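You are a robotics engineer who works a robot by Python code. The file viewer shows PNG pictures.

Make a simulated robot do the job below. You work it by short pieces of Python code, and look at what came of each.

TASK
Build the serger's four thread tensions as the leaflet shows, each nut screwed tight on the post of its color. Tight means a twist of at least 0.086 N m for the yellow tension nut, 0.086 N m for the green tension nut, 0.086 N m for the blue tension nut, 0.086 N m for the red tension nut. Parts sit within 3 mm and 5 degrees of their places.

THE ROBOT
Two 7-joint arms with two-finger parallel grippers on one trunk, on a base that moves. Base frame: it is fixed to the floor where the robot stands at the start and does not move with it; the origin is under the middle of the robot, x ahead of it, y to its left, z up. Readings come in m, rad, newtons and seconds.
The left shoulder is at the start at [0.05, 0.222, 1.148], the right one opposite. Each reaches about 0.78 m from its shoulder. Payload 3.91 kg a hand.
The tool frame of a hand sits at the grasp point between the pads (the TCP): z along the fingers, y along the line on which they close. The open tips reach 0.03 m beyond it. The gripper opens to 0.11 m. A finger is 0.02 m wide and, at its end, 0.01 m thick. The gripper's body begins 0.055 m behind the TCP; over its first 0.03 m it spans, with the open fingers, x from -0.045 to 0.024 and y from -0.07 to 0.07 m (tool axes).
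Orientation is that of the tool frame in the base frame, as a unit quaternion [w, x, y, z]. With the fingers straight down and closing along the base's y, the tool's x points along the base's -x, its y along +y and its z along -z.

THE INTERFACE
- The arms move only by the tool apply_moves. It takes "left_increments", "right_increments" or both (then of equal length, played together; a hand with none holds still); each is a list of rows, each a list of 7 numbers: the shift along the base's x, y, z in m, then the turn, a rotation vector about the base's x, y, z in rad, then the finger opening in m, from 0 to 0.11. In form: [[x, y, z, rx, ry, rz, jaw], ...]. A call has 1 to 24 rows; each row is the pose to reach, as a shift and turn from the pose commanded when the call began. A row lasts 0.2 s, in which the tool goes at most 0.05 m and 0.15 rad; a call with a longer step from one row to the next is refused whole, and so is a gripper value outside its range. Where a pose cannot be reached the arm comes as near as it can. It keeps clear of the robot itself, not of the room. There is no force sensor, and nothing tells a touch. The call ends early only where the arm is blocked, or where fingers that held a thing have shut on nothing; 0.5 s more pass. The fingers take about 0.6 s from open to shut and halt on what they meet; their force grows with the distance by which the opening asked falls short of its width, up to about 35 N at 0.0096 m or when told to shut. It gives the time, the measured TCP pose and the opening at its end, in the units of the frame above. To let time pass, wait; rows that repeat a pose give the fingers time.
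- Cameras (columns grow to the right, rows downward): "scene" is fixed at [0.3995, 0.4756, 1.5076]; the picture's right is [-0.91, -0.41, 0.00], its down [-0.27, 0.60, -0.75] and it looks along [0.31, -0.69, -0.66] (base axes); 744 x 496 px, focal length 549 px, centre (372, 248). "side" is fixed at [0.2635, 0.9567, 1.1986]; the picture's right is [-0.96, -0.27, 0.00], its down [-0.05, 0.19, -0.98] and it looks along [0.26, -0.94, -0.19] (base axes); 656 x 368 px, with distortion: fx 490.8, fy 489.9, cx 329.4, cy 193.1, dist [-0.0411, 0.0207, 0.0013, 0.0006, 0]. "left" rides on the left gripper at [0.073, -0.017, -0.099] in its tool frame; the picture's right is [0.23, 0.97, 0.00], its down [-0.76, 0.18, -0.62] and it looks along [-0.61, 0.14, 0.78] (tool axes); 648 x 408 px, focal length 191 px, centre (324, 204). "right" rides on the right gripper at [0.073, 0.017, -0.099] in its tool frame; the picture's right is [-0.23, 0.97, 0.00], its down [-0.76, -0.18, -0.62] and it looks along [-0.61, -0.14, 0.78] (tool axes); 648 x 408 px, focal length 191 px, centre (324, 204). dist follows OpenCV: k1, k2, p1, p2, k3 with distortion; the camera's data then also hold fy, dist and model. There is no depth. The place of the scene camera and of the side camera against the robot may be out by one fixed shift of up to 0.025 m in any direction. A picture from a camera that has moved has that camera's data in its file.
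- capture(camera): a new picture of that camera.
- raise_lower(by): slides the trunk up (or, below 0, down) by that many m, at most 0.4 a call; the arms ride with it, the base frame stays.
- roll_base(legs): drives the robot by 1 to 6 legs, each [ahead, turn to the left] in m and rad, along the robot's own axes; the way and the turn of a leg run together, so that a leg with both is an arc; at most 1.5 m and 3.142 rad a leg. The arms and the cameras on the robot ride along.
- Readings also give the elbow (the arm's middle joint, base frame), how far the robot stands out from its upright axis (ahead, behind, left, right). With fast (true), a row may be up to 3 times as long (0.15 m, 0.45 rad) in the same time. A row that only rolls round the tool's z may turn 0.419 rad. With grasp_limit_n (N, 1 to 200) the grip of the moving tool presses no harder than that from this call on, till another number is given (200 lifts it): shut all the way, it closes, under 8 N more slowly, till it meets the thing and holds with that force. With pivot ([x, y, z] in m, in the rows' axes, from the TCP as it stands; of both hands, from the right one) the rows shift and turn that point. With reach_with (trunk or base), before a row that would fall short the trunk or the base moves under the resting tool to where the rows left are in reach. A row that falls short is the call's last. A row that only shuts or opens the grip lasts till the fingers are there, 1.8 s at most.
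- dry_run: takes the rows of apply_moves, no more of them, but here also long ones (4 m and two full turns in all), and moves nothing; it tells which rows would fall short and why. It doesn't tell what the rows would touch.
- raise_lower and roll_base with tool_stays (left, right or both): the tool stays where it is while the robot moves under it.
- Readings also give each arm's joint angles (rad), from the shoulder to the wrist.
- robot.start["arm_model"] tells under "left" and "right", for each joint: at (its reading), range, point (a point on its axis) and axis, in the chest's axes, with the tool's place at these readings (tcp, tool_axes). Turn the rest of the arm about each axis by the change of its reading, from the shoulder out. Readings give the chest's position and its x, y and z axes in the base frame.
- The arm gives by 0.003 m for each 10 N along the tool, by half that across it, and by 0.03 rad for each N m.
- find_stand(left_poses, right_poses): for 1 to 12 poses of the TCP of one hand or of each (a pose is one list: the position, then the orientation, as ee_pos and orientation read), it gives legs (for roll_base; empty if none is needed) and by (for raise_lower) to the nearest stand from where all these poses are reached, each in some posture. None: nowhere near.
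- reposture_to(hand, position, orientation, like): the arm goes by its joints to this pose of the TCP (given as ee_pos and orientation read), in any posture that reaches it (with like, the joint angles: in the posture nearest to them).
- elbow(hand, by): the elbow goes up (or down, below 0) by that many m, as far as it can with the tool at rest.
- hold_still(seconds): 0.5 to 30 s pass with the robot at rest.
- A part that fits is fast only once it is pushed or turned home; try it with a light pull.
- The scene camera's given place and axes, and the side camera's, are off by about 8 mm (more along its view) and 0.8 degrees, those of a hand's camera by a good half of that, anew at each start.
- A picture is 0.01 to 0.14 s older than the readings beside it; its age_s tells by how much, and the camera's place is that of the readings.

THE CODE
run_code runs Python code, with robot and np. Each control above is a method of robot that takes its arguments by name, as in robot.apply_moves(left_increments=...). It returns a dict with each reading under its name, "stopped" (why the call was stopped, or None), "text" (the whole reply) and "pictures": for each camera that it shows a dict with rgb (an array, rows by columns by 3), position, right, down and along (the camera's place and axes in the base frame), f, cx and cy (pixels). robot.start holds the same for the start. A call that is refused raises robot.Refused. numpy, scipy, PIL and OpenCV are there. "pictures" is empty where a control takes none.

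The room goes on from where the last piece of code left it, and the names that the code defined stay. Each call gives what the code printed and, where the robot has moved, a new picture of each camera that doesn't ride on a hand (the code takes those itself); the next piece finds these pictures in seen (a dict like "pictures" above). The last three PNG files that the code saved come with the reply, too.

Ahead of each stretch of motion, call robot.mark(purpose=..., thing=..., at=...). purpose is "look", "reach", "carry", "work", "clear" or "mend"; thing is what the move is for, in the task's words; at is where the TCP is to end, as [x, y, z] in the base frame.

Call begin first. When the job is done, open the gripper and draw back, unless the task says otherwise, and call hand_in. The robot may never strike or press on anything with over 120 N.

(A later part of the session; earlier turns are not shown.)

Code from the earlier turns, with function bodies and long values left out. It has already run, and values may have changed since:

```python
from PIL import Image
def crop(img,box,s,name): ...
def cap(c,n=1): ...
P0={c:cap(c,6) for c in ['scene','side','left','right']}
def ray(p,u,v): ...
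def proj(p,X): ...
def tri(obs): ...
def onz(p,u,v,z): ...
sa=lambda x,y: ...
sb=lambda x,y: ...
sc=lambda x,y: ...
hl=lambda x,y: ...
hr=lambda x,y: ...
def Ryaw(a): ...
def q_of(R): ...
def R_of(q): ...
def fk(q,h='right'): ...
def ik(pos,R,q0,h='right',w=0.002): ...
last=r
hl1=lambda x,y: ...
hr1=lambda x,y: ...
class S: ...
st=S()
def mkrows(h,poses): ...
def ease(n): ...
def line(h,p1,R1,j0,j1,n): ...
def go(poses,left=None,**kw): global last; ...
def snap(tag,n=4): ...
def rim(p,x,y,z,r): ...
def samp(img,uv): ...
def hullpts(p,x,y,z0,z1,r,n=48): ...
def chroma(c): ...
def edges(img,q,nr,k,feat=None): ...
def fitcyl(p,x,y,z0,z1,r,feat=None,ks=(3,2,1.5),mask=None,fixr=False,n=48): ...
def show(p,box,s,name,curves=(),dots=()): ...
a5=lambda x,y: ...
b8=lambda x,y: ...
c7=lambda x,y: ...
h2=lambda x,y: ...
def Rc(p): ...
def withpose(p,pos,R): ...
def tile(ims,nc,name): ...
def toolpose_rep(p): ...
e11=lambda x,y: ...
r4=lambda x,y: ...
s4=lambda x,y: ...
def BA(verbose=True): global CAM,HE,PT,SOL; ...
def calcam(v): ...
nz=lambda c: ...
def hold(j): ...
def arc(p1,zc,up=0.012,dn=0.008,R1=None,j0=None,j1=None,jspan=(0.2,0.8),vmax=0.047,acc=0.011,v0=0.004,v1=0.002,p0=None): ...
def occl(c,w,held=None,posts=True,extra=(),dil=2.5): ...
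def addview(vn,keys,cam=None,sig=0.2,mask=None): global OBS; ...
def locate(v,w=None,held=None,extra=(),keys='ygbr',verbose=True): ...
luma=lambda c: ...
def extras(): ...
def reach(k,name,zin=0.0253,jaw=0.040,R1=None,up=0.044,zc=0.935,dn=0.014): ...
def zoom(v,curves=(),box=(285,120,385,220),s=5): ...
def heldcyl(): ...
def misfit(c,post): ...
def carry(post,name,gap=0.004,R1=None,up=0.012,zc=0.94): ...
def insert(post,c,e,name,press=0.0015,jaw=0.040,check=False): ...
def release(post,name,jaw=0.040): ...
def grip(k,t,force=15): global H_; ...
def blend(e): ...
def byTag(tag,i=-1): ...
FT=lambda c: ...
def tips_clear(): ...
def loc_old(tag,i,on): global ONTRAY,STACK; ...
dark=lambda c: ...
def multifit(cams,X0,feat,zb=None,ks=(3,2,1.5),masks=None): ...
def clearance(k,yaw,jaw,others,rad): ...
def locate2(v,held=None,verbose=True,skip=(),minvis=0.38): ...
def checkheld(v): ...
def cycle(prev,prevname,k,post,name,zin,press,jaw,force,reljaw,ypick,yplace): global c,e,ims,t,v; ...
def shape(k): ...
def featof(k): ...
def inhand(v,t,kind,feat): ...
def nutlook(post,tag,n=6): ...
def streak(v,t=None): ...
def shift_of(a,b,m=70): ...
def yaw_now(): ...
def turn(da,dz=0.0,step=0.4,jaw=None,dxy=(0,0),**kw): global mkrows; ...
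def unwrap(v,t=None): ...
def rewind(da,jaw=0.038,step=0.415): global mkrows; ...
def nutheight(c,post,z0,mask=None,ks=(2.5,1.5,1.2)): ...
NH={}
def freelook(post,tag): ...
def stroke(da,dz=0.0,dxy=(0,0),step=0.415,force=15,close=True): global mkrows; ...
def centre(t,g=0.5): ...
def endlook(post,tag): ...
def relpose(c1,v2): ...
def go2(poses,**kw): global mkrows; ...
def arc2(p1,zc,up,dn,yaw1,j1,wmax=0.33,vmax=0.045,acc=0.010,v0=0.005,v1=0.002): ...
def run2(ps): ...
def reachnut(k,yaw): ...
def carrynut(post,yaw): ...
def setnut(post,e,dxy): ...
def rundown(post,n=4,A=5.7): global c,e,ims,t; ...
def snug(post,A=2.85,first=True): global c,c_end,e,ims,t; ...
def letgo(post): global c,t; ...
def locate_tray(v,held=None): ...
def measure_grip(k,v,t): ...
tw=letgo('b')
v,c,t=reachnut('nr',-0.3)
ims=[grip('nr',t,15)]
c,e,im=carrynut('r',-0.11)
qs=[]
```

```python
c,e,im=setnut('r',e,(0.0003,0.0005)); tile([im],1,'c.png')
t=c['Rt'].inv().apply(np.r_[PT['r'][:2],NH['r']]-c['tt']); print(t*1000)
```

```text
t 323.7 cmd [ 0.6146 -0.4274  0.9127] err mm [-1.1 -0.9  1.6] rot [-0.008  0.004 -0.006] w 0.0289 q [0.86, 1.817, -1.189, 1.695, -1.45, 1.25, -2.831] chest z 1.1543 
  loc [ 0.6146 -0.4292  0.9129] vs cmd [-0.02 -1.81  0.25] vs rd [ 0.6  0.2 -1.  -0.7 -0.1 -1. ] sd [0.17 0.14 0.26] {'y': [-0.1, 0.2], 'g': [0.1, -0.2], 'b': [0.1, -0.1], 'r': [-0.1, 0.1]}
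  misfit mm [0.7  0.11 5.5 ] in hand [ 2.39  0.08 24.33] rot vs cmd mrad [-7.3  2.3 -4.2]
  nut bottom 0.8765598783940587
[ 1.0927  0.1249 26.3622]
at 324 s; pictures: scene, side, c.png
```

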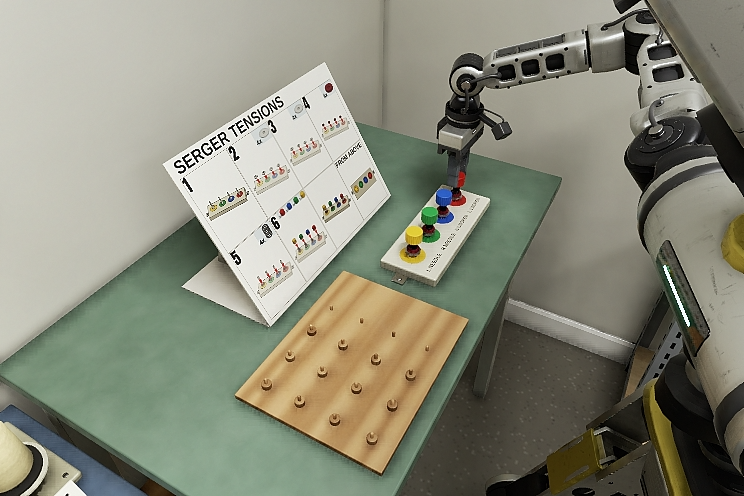

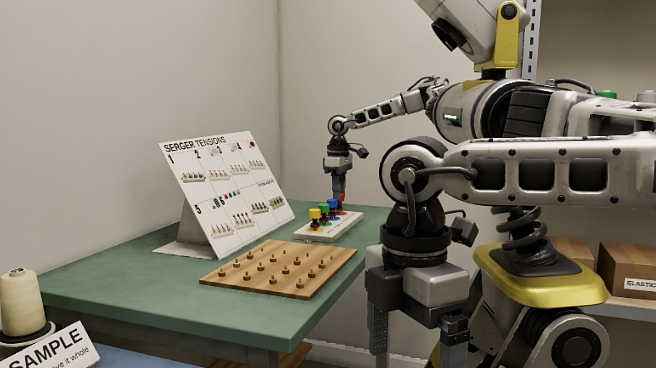

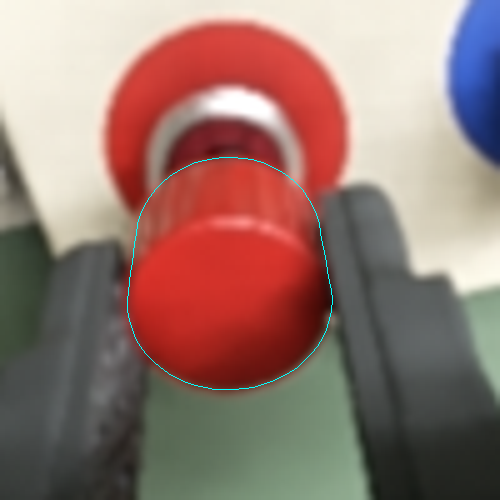

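```python
def go3(ps,**kw):
    try: return go2(ps,**kw)
    except robot.Refused as ex: print('refused:',ex); return go2(ps,fast=True,**kw)
post='r'; A=5.7; n=15; w=np.ones(n); w[0]=w[-1]=0.5; s=np.cumsum(w)/w.sum()
tt=np.array([0.0012,0,0]); ax=st.p['right']+st.R['right'].apply(tt); y0=st.yaw; H_['t']=np.array([0.0012,0,0.026]); z0=NH[post]
robot.mark(purpose='work',thing='red tension nut',at=[*np.round(PT[post][:2],4),0.908])
r=go3([(ax-Ryaw(y0-A*a).apply(tt),y0-A*a,0.0) for a in s]); assert not r['stopped']
c,e,im=endlook(post,'r end 1'); ims=[]
p=st.p['right'].copy(); ax2=ax-[0.0004,0,0]
r=go3([(p,y0-A,0.038)]+[(p+(ax2-p)*min(1,2*a),y0-A+A*a,0.038) for a in s]); assert not r['stopped']
for i in (2,3,4):
    c,t,im=freelook(post,'r free %d'%(i-1)); ims.append(im); H_['t']=np.array([t[0],0,t[2]]); print('== advance mm',round((z0-NH[post])*1000,2))
    if not 0.0002<z0-NH[post]<0.0016: break
    z0=NH[post]
    r=stroke(-A,dz=-0.0009,dxy=centre(t,0.3)); assert not r['stopped']
    c,e,im=endlook(post,'r end %d'%i)
    if i==4 or (c['Rt']*st.R['right'].inv()).as_rotvec()[2]>0.007: ims.append(im); break
    r=rewind(A); assert not r['stopped']
tile(ims,4,'a.png')
```

```text
t 327.1 cmd [ 0.6145 -0.4267  0.9127] err mm [ 0.7 -2.5  1. ] rot [-0.004  0.001  0.001] w 0.0289 q [0.705, 1.838, -1.079, 1.698, -1.405, 1.201, 2.854] chest z 1.1518 
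  loc [ 0.6145 -0.4288  0.9122] vs cmd [ 0.05 -2.06 -0.47] vs rd [ 0.2  0.3 -0.7 -0.7  0.   0.8] sd [0.18 0.19 0.31] {'y': [-0.0, -0.4], 'g': [0.0, -0.0], 'b': [-0.0, 0.2], 'r': [0.1, 0.1]}
  misfit mm [0.08 0.29 7.89] in hand [ 1.17 -0.14 26.  ] rot vs cmd mrad [-3.   2.8  5.2]
  END nut bottom z 0.87604 rms 0.2
t 331.0 cmd [ 0.613  -0.4273  0.9127] err mm [0.2 0.2 0.3] rot [0.002 0.002 0.002] w 0.0375 q [0.853, 1.822, -1.194, 1.702, -1.442, 1.232, -2.84] chest z 1.1541 
  loc [ 0.6139 -0.4281  0.9107] vs cmd [ 0.83 -0.89 -1.95] vs rd [ 0.9 -0.6  0.1 -0.2 -0.1 -0.9] sd [0.17 0.13 0.24] {'y': [-0.0, 0.1], 'g': [0.1, -0.1], 'b': [0.0, -0.0], 'r': [-0.1, 0.0]}
  nut bottom z 0.87587 rms 0.25 in tool [ 0.28 -1.   24.85] rot vs cmd [-1.1  0.3  3.5]
== advance mm 0.69
t 335.0 cmd [ 0.6129 -0.4275  0.9118] err mm [-0.5 -2.  -0.8] rot [-0.002 -0.     0.001] w 0.029 q [0.703, 1.84, -1.089, 1.7, -1.403, 1.189, 2.854] chest z 1.1536 
  loc [ 0.614  -0.4291  0.9096] vs cmd [ 1.05 -1.6  -2.19] vs rd [ 1.1 -0.3 -0.1 -0.6 -0.1  0.7] sd [0.19 0.19 0.3 ] {'y': [0.0, -0.4], 'g': [-0.0, 0.0], 'b': [-0.0, 0.1], 'r': [-0.0, 0.1]}
  misfit mm [-0.13  0.15  9.36] in hand [ 0.26 -0.17 24.85] rot vs cmd mrad [-0.2  3.3  2.1]
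  END nut bottom z 0.87496 rms 0.19
t 338.9 cmd [ 0.6129 -0.4275  0.9118] err mm [-0.8 -2.1 -0.7] rot [-0.    -0.004  0.004] w 0.0378 q [0.862, 1.824, -1.206, 1.705, -1.445, 1.225, -2.843] chest z 1.1525 
  loc [ 0.6135 -0.429   0.9086] vs cmd [ 0.57 -1.44 -3.21] vs rd [ 0.7  0.2 -0.4 -0.8 -0.  -0.5] sd [0.15 0.12 0.22] {'y': [-0.1, 0.2], 'g': [0.1, -0.2], 'b': [0.1, -0.1], 'r': [-0.1, 0.1]}
  nut bottom z 0.87519 rms 0.3 in tool [ 0.02 -0.15 23.37] rot vs cmd [-0.  -0.9  5.6]
== advance mm 0.68
t 343.1 cmd [ 0.6129 -0.4275  0.9109] err mm [-0.3 -2.6 -0.6] rot [-0.003  0.003 -0.001] w 0.0292 q [0.709, 1.838, -1.096, 1.702, -1.408, 1.189, 2.857] chest z 1.152 
  loc [ 0.6134 -0.4293  0.908 ] vs cmd [ 0.48 -1.77 -2.83] vs rd [ 1.2  0.2 -0.3 -0.4 -0.1  0.3] sd [0.16 0.14 0.27] {'y': [0.0, -0.2], 'g': [-0.0, 0.0], 'b': [-0.1, 0.1], 'r': [0.1, 0.0]}
  misfit mm [0.24 0.35 9.42] in hand [-0.24 -0.08 23.37] rot vs cmd mrad [-4.8  4.5  2.6]
  END nut bottom z 0.87465 rms 0.17
t 346.9 cmd [ 0.6129 -0.4275  0.9109] err mm [-0.3 -1.3 -0.9] rot [0.    0.002 0.002] w 0.0381 q [0.841, 1.822, -1.189, 1.7, -1.44, 1.225, -2.841] chest z 1.1523 
  loc [ 0.6137 -0.4285  0.9083] vs cmd [ 0.83 -0.96 -2.59] vs rd [ 0.5  1.2 -0.2 -0.1 -0.1 -0.9] sd [0.14 0.11 0.21] {'y': [-0.1, 0.2], 'g': [0.1, -0.1], 'b': [0.0, -0.1], 'r': [-0.0, 0.1]}
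  nut bottom z 0.8743 rms 0.3 in tool [ 0.15 -0.6  23.99] rot vs cmd [-1.7  2.5  4. ]
== advance mm 0.89
t 351.6 cmd [ 0.6129 -0.4275  0.91  ] err mm [-0.2 -2.4 -1.4] rot [ 0.    -0.    -0.001] w 0.0292 q [0.702, 1.84, -1.094, 1.7, -1.403, 1.18, 2.854] chest z 1.1521 
  loc [ 0.6137 -0.4292  0.9071] vs cmd [ 0.83 -1.7  -2.87] vs rd [ 1.2  0.4 -0.3 -0.5 -0.1  0.2] sd [0.16 0.14 0.27] {'y': [-0.0, -0.2], 'g': [0.0, -0.0], 'b': [-0.0, 0.1], 'r': [0.0, 0.1]}
  misfit mm [-0.12  0.21 10.98] in hand [-0.09 -0.12 23.99] rot vs cmd mrad [-0.9  0.6  2.5]
  END nut bottom z 0.87364 rms 0.17
at 352 s; pictures: scene, side, a.png
```

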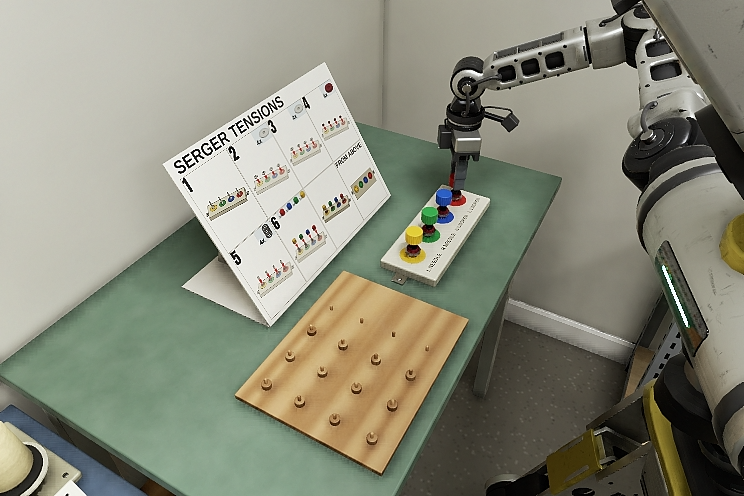

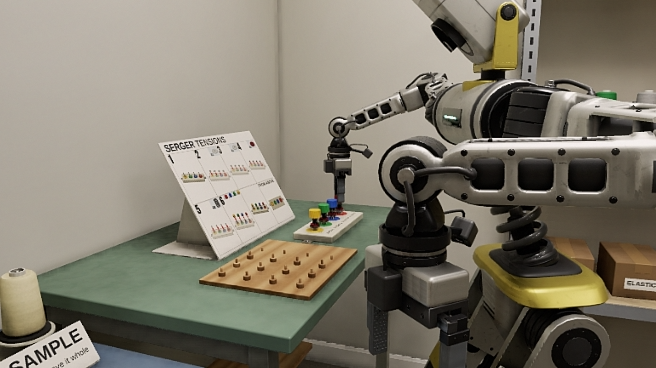

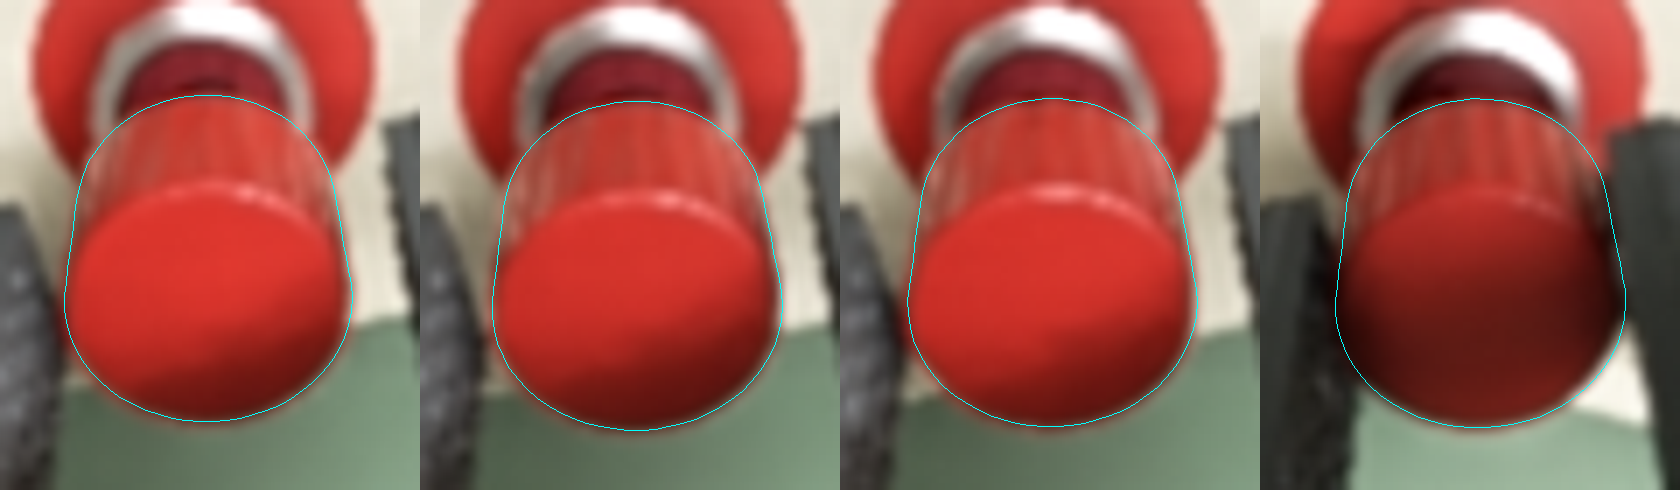

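```python
snug('r',4.25)
```

```text
t 356.1 cmd [ 0.6129 -0.4275  0.91  ] err mm [-0.6 -0.1 -1. ] rot [ 0.002 -0.    -0.   ] w 0.0383 q [0.829, 1.824, -1.183, 1.7, -1.435, 1.218, -2.84] chest z 1.1524 
  loc [ 0.6135 -0.4285  0.9075] vs cmd [ 0.6  -0.93 -2.46] vs rd [ 1.4 -0.1 -1.7 -1.6 -0.1 -0.1] sd [0.16 0.12 0.27] {'y': [-0.2, 0.2], 'g': [0.1, -0.4], 'b': [0.0, -0.2], 'r': [0.0, 0.3]}
  nut bottom z 0.87334 rms 0.31 in tool [-0.05 -0.69 24.17] rot vs cmd [1.3 1.1 0.3]
== advance mm 0.96
t 359.8 cmd [ 0.6129 -0.4278  0.9096] err mm [-1.4 -0.1 -0.5] rot [-0.006 -0.001  0.01 ] w 0.0292 q [0.71, 1.84, -1.1, 1.707, -1.41, 1.18, 1.398] chest z 1.1521 
  loc [ 0.6131 -0.4277  0.9065] vs cmd [ 0.18  0.07 -3.04] vs rd [-0.6  0.1  0.1  0.   0.1 -0. ] sd [0.21 0.3  0.56] {'r': [0.1, 0.0]}
  misfit mm [ 0.35 -1.43 11.74] in hand [ 1.2  -0.15 24.17] rot vs cmd mrad [-2.1 -1.1 14.3]
  END nut bottom z 0.87266 rms 0.29
== lag mrad 14.3
at 360 s; pictures: scene, side, a.png
```

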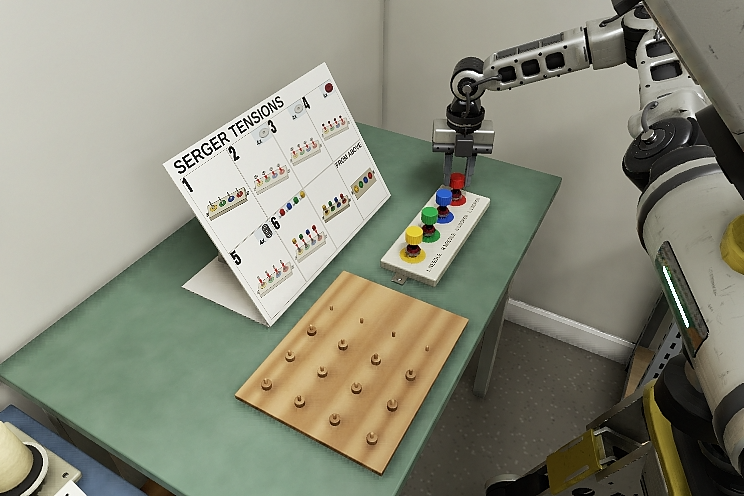

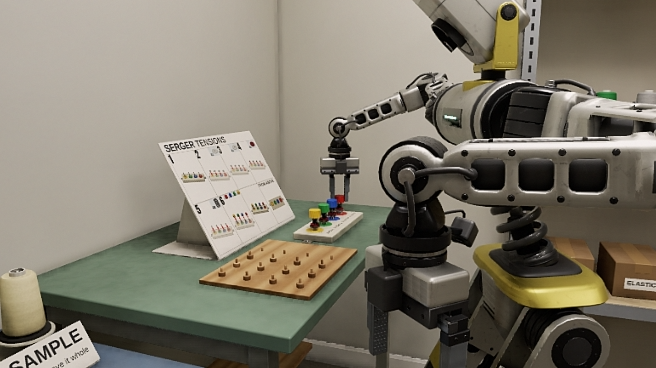

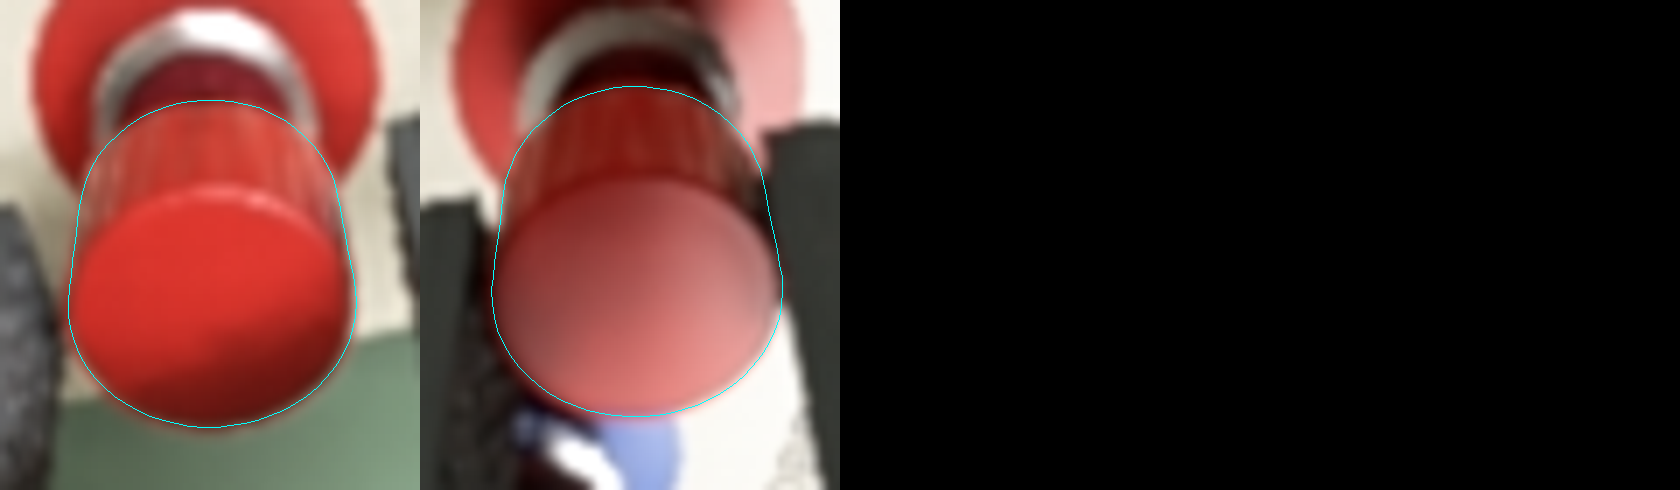

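```python
tw=letgo('r'); assert tw>0.17
tg=np.array([0.51,-0.36,1.02]); p=st.p['right'].copy()
robot.mark(purpose='clear',thing='finished thread tensions',at=list(tg))
ps=[]
for a in ease(9):
    q=(1-a)**3*p+3*a*(1-a)**2*(p+[0,0,0.07])+3*a*a*(1-a)*(p+[0,0,0.10])+a**3*tg
    ps.append((q,st.yaw,0.040+0.05*max(0,(a-0.25)/0.75)))
go2(ps)
v=snap('final',8); c=locate2(v)
F={k:cap(k,8) for k in ['scene','side']}
qs={}
for n,cc in [('hand',c),('scene',{**CAM['scene'],'rgb':F['scene']['rgb']})]:
    qs[n]=[]
    for k in 'ygbr':
        z,q,rms=nutheight(cc,k,0.8833,ks=(1.5,1.2)); qs[n].append(q); print(n,k,'nut bottom',round(z-0.01,4),round(rms,2))
show(c,(0,0,648,330),2.4,'b.png')
tile([zoom(F['scene'],[],(380,160,495,285),7),zoom(F['side'],[],(290,180,368,250),11)],2,'a.png')
d=np.abs(F['scene']['rgb'].astype(int)-P0['scene']['rgb']).max(-1); Image.fromarray(np.clip(d*3,0,255).astype(np.uint8)).save('c.png')
```

```text
t 360.3 cmd [ 0.6129 -0.4278  0.9096] err mm [-0.9 -1.5 -0.7] rot [-0.003 -0.     0.   ] w 0.0398 q [0.71, 1.838, -1.1, 1.702, -1.408, 1.182, 1.405] chest z 1.1521 
  loc [ 0.6135 -0.4291  0.908 ] vs cmd [ 0.61 -1.36 -1.58] vs rd [-0.3  0.6  0.3  0.1  0.1 -0. ] sd [0.15 0.28 0.58] {'r': [0.0, 0.0]}
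  nut bottom z 0.87404 rms 0.28 in tool [-0.05  0.07 23.95] rot vs cmd [-1.9 -1.4  3.5]
  hand moved mm [ 0.45 -1.03  0.1 ] mrad [ -0.9  -0.8 -11.1] 103 pts, med res 0.13
== twist about 0.37 N m
t 362.6 cmd [ 0.51 -0.36  1.02] err mm [-0.4 -0.9 -0.9] rot [-0.003  0.002  0.   ] w 0.0907 q [0.934, 2.238, -1.023, 2.225, -1.257, 1.363, 1.581] chest z 1.1529 
  loc [ 0.5098 -0.3607  1.0183] vs cmd [-0.23 -0.69 -1.74] vs rd [ 0.5  1.3 -0.4  0.5 -0.1 -0.2] sd [0.27 0.26 0.48] {'g': [-0.1, -0.1], 'b': [-0.1, -0.0], 'r': [0.1, 0.2]}
hand y nut bottom 0.8743 0.38
hand g nut bottom 0.8729 0.34
hand b nut bottom 0.8723 0.24
hand r nut bottom 0.8723 0.32
scene y nut bottom 0.8736 0.29
scene g nut bottom 0.8732 0.31
scene b nut bottom 0.8733 0.24
scene r nut bottom 0.8729 0.16
at 363 s; pictures: scene, side, b.png, a.png, c.png
```

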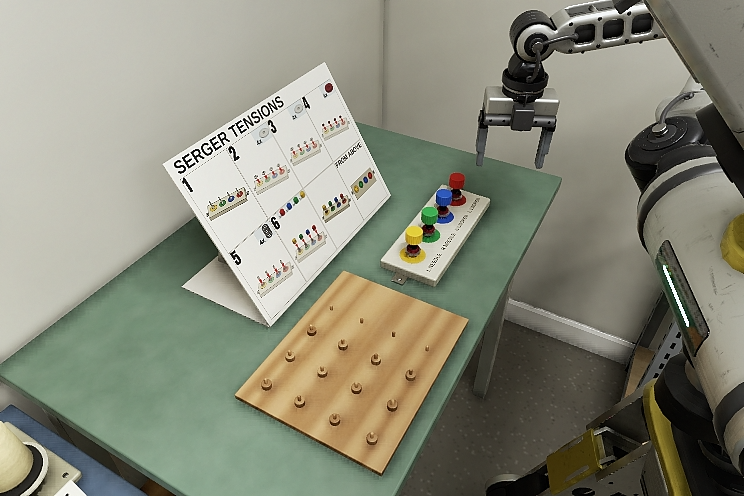

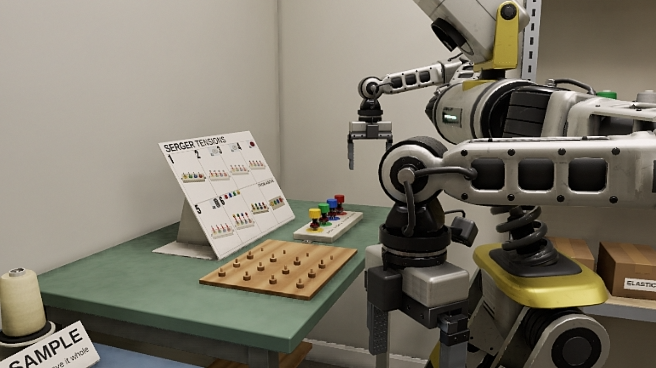

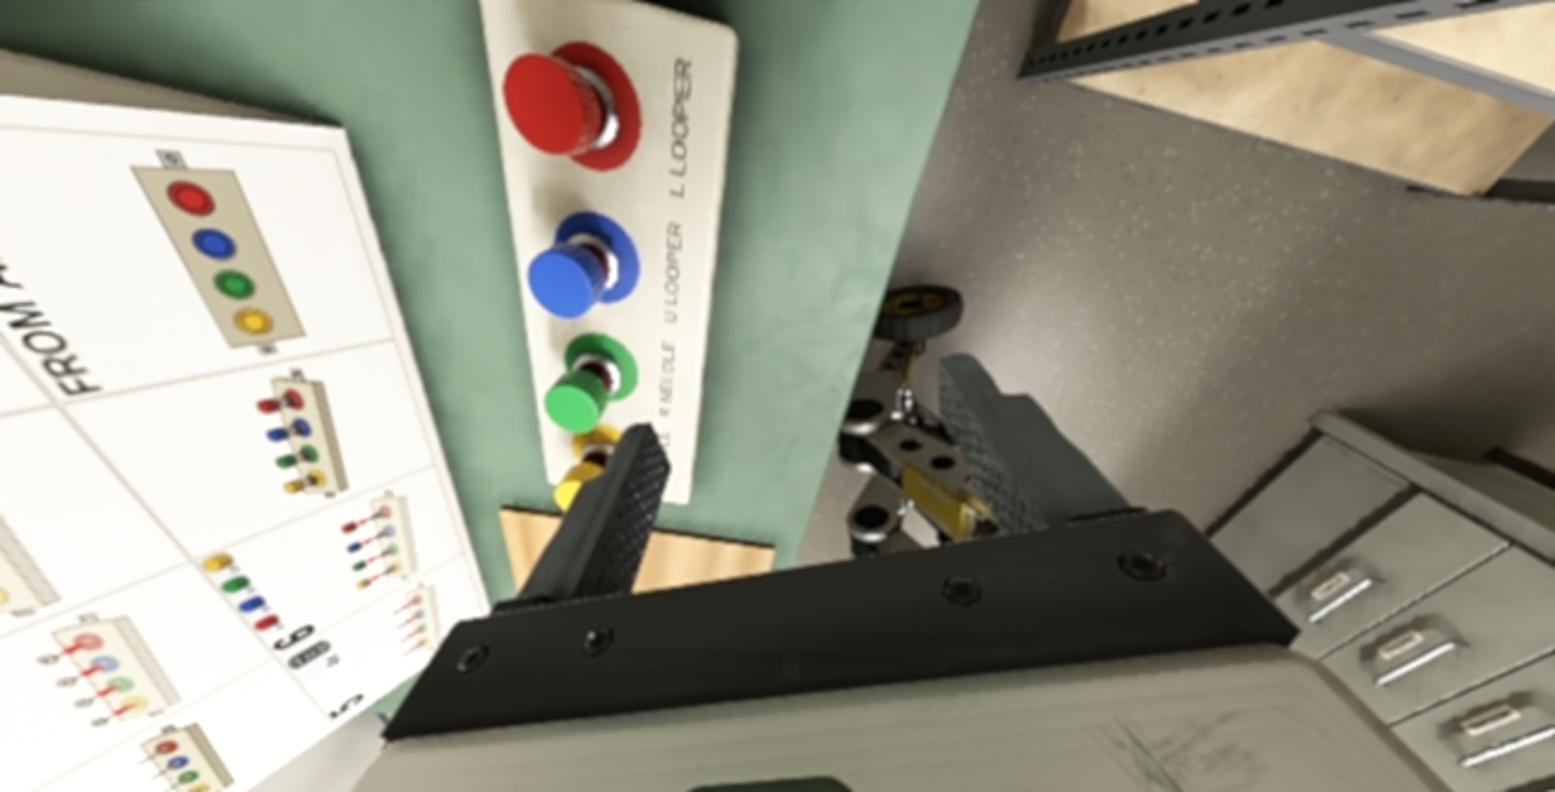

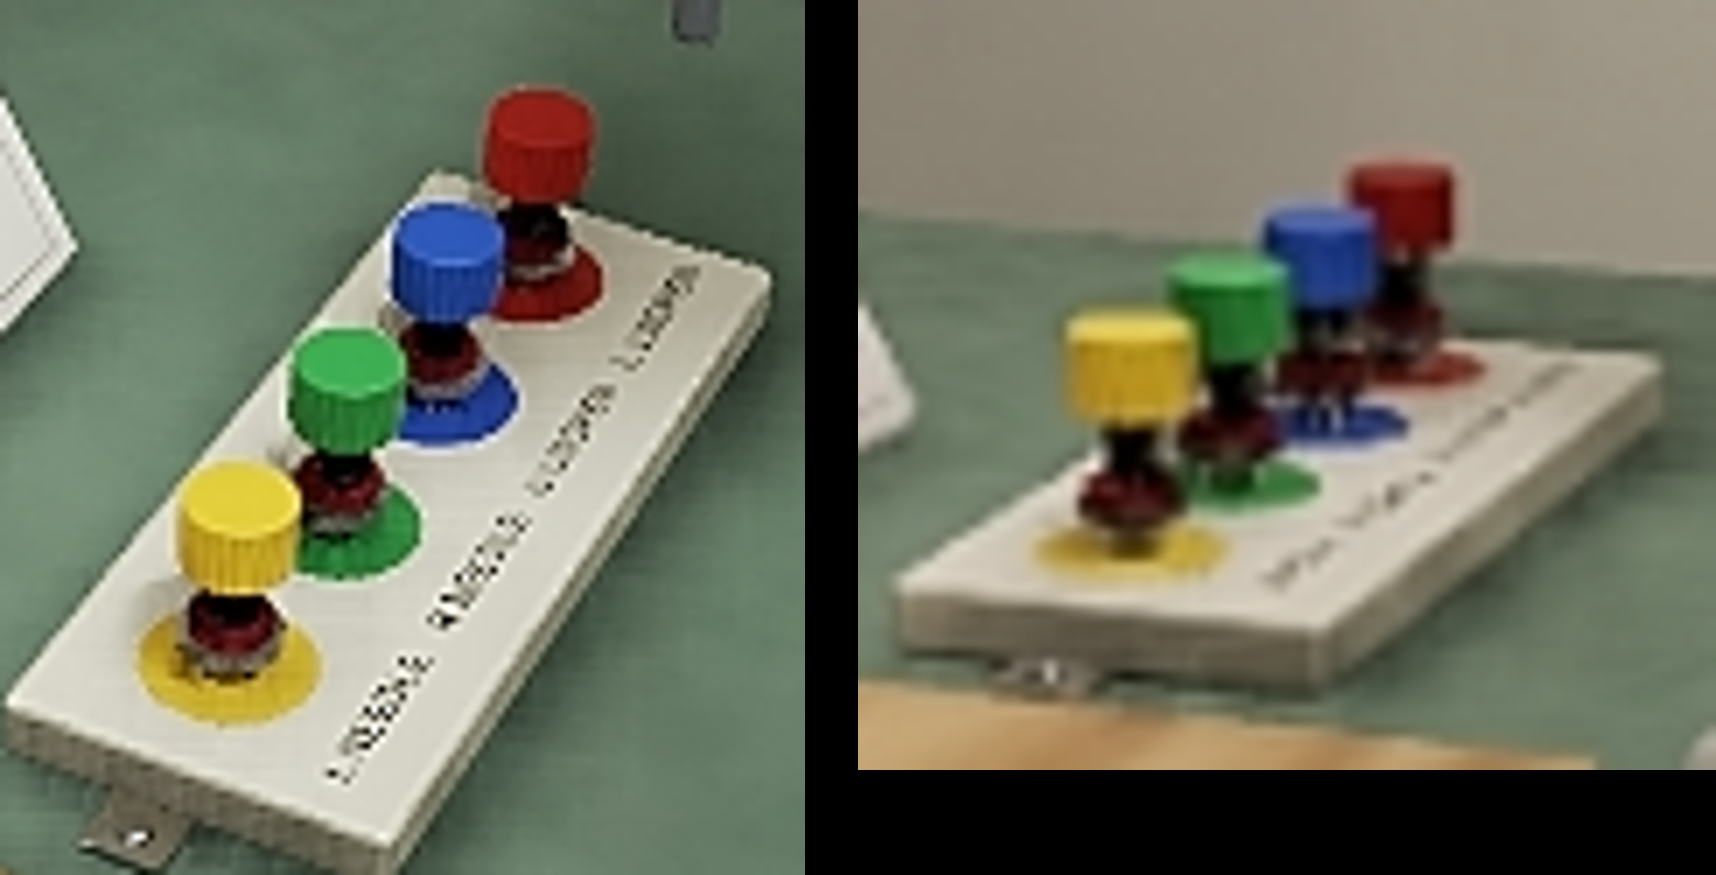

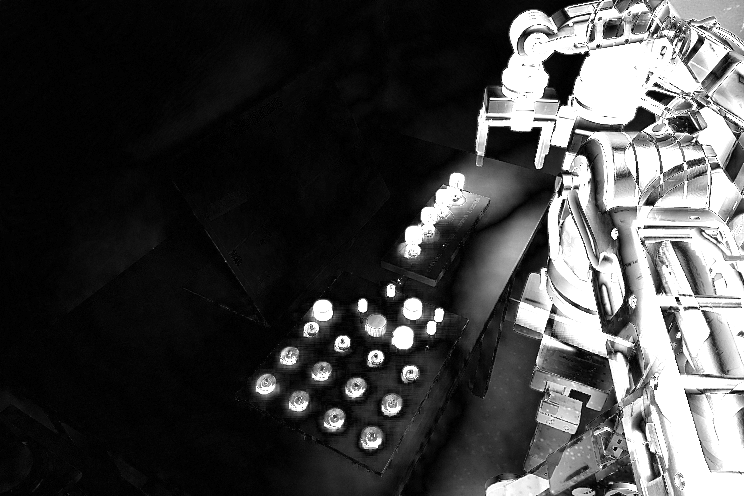

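Request:
hand_in()

```text
Handed in.
```

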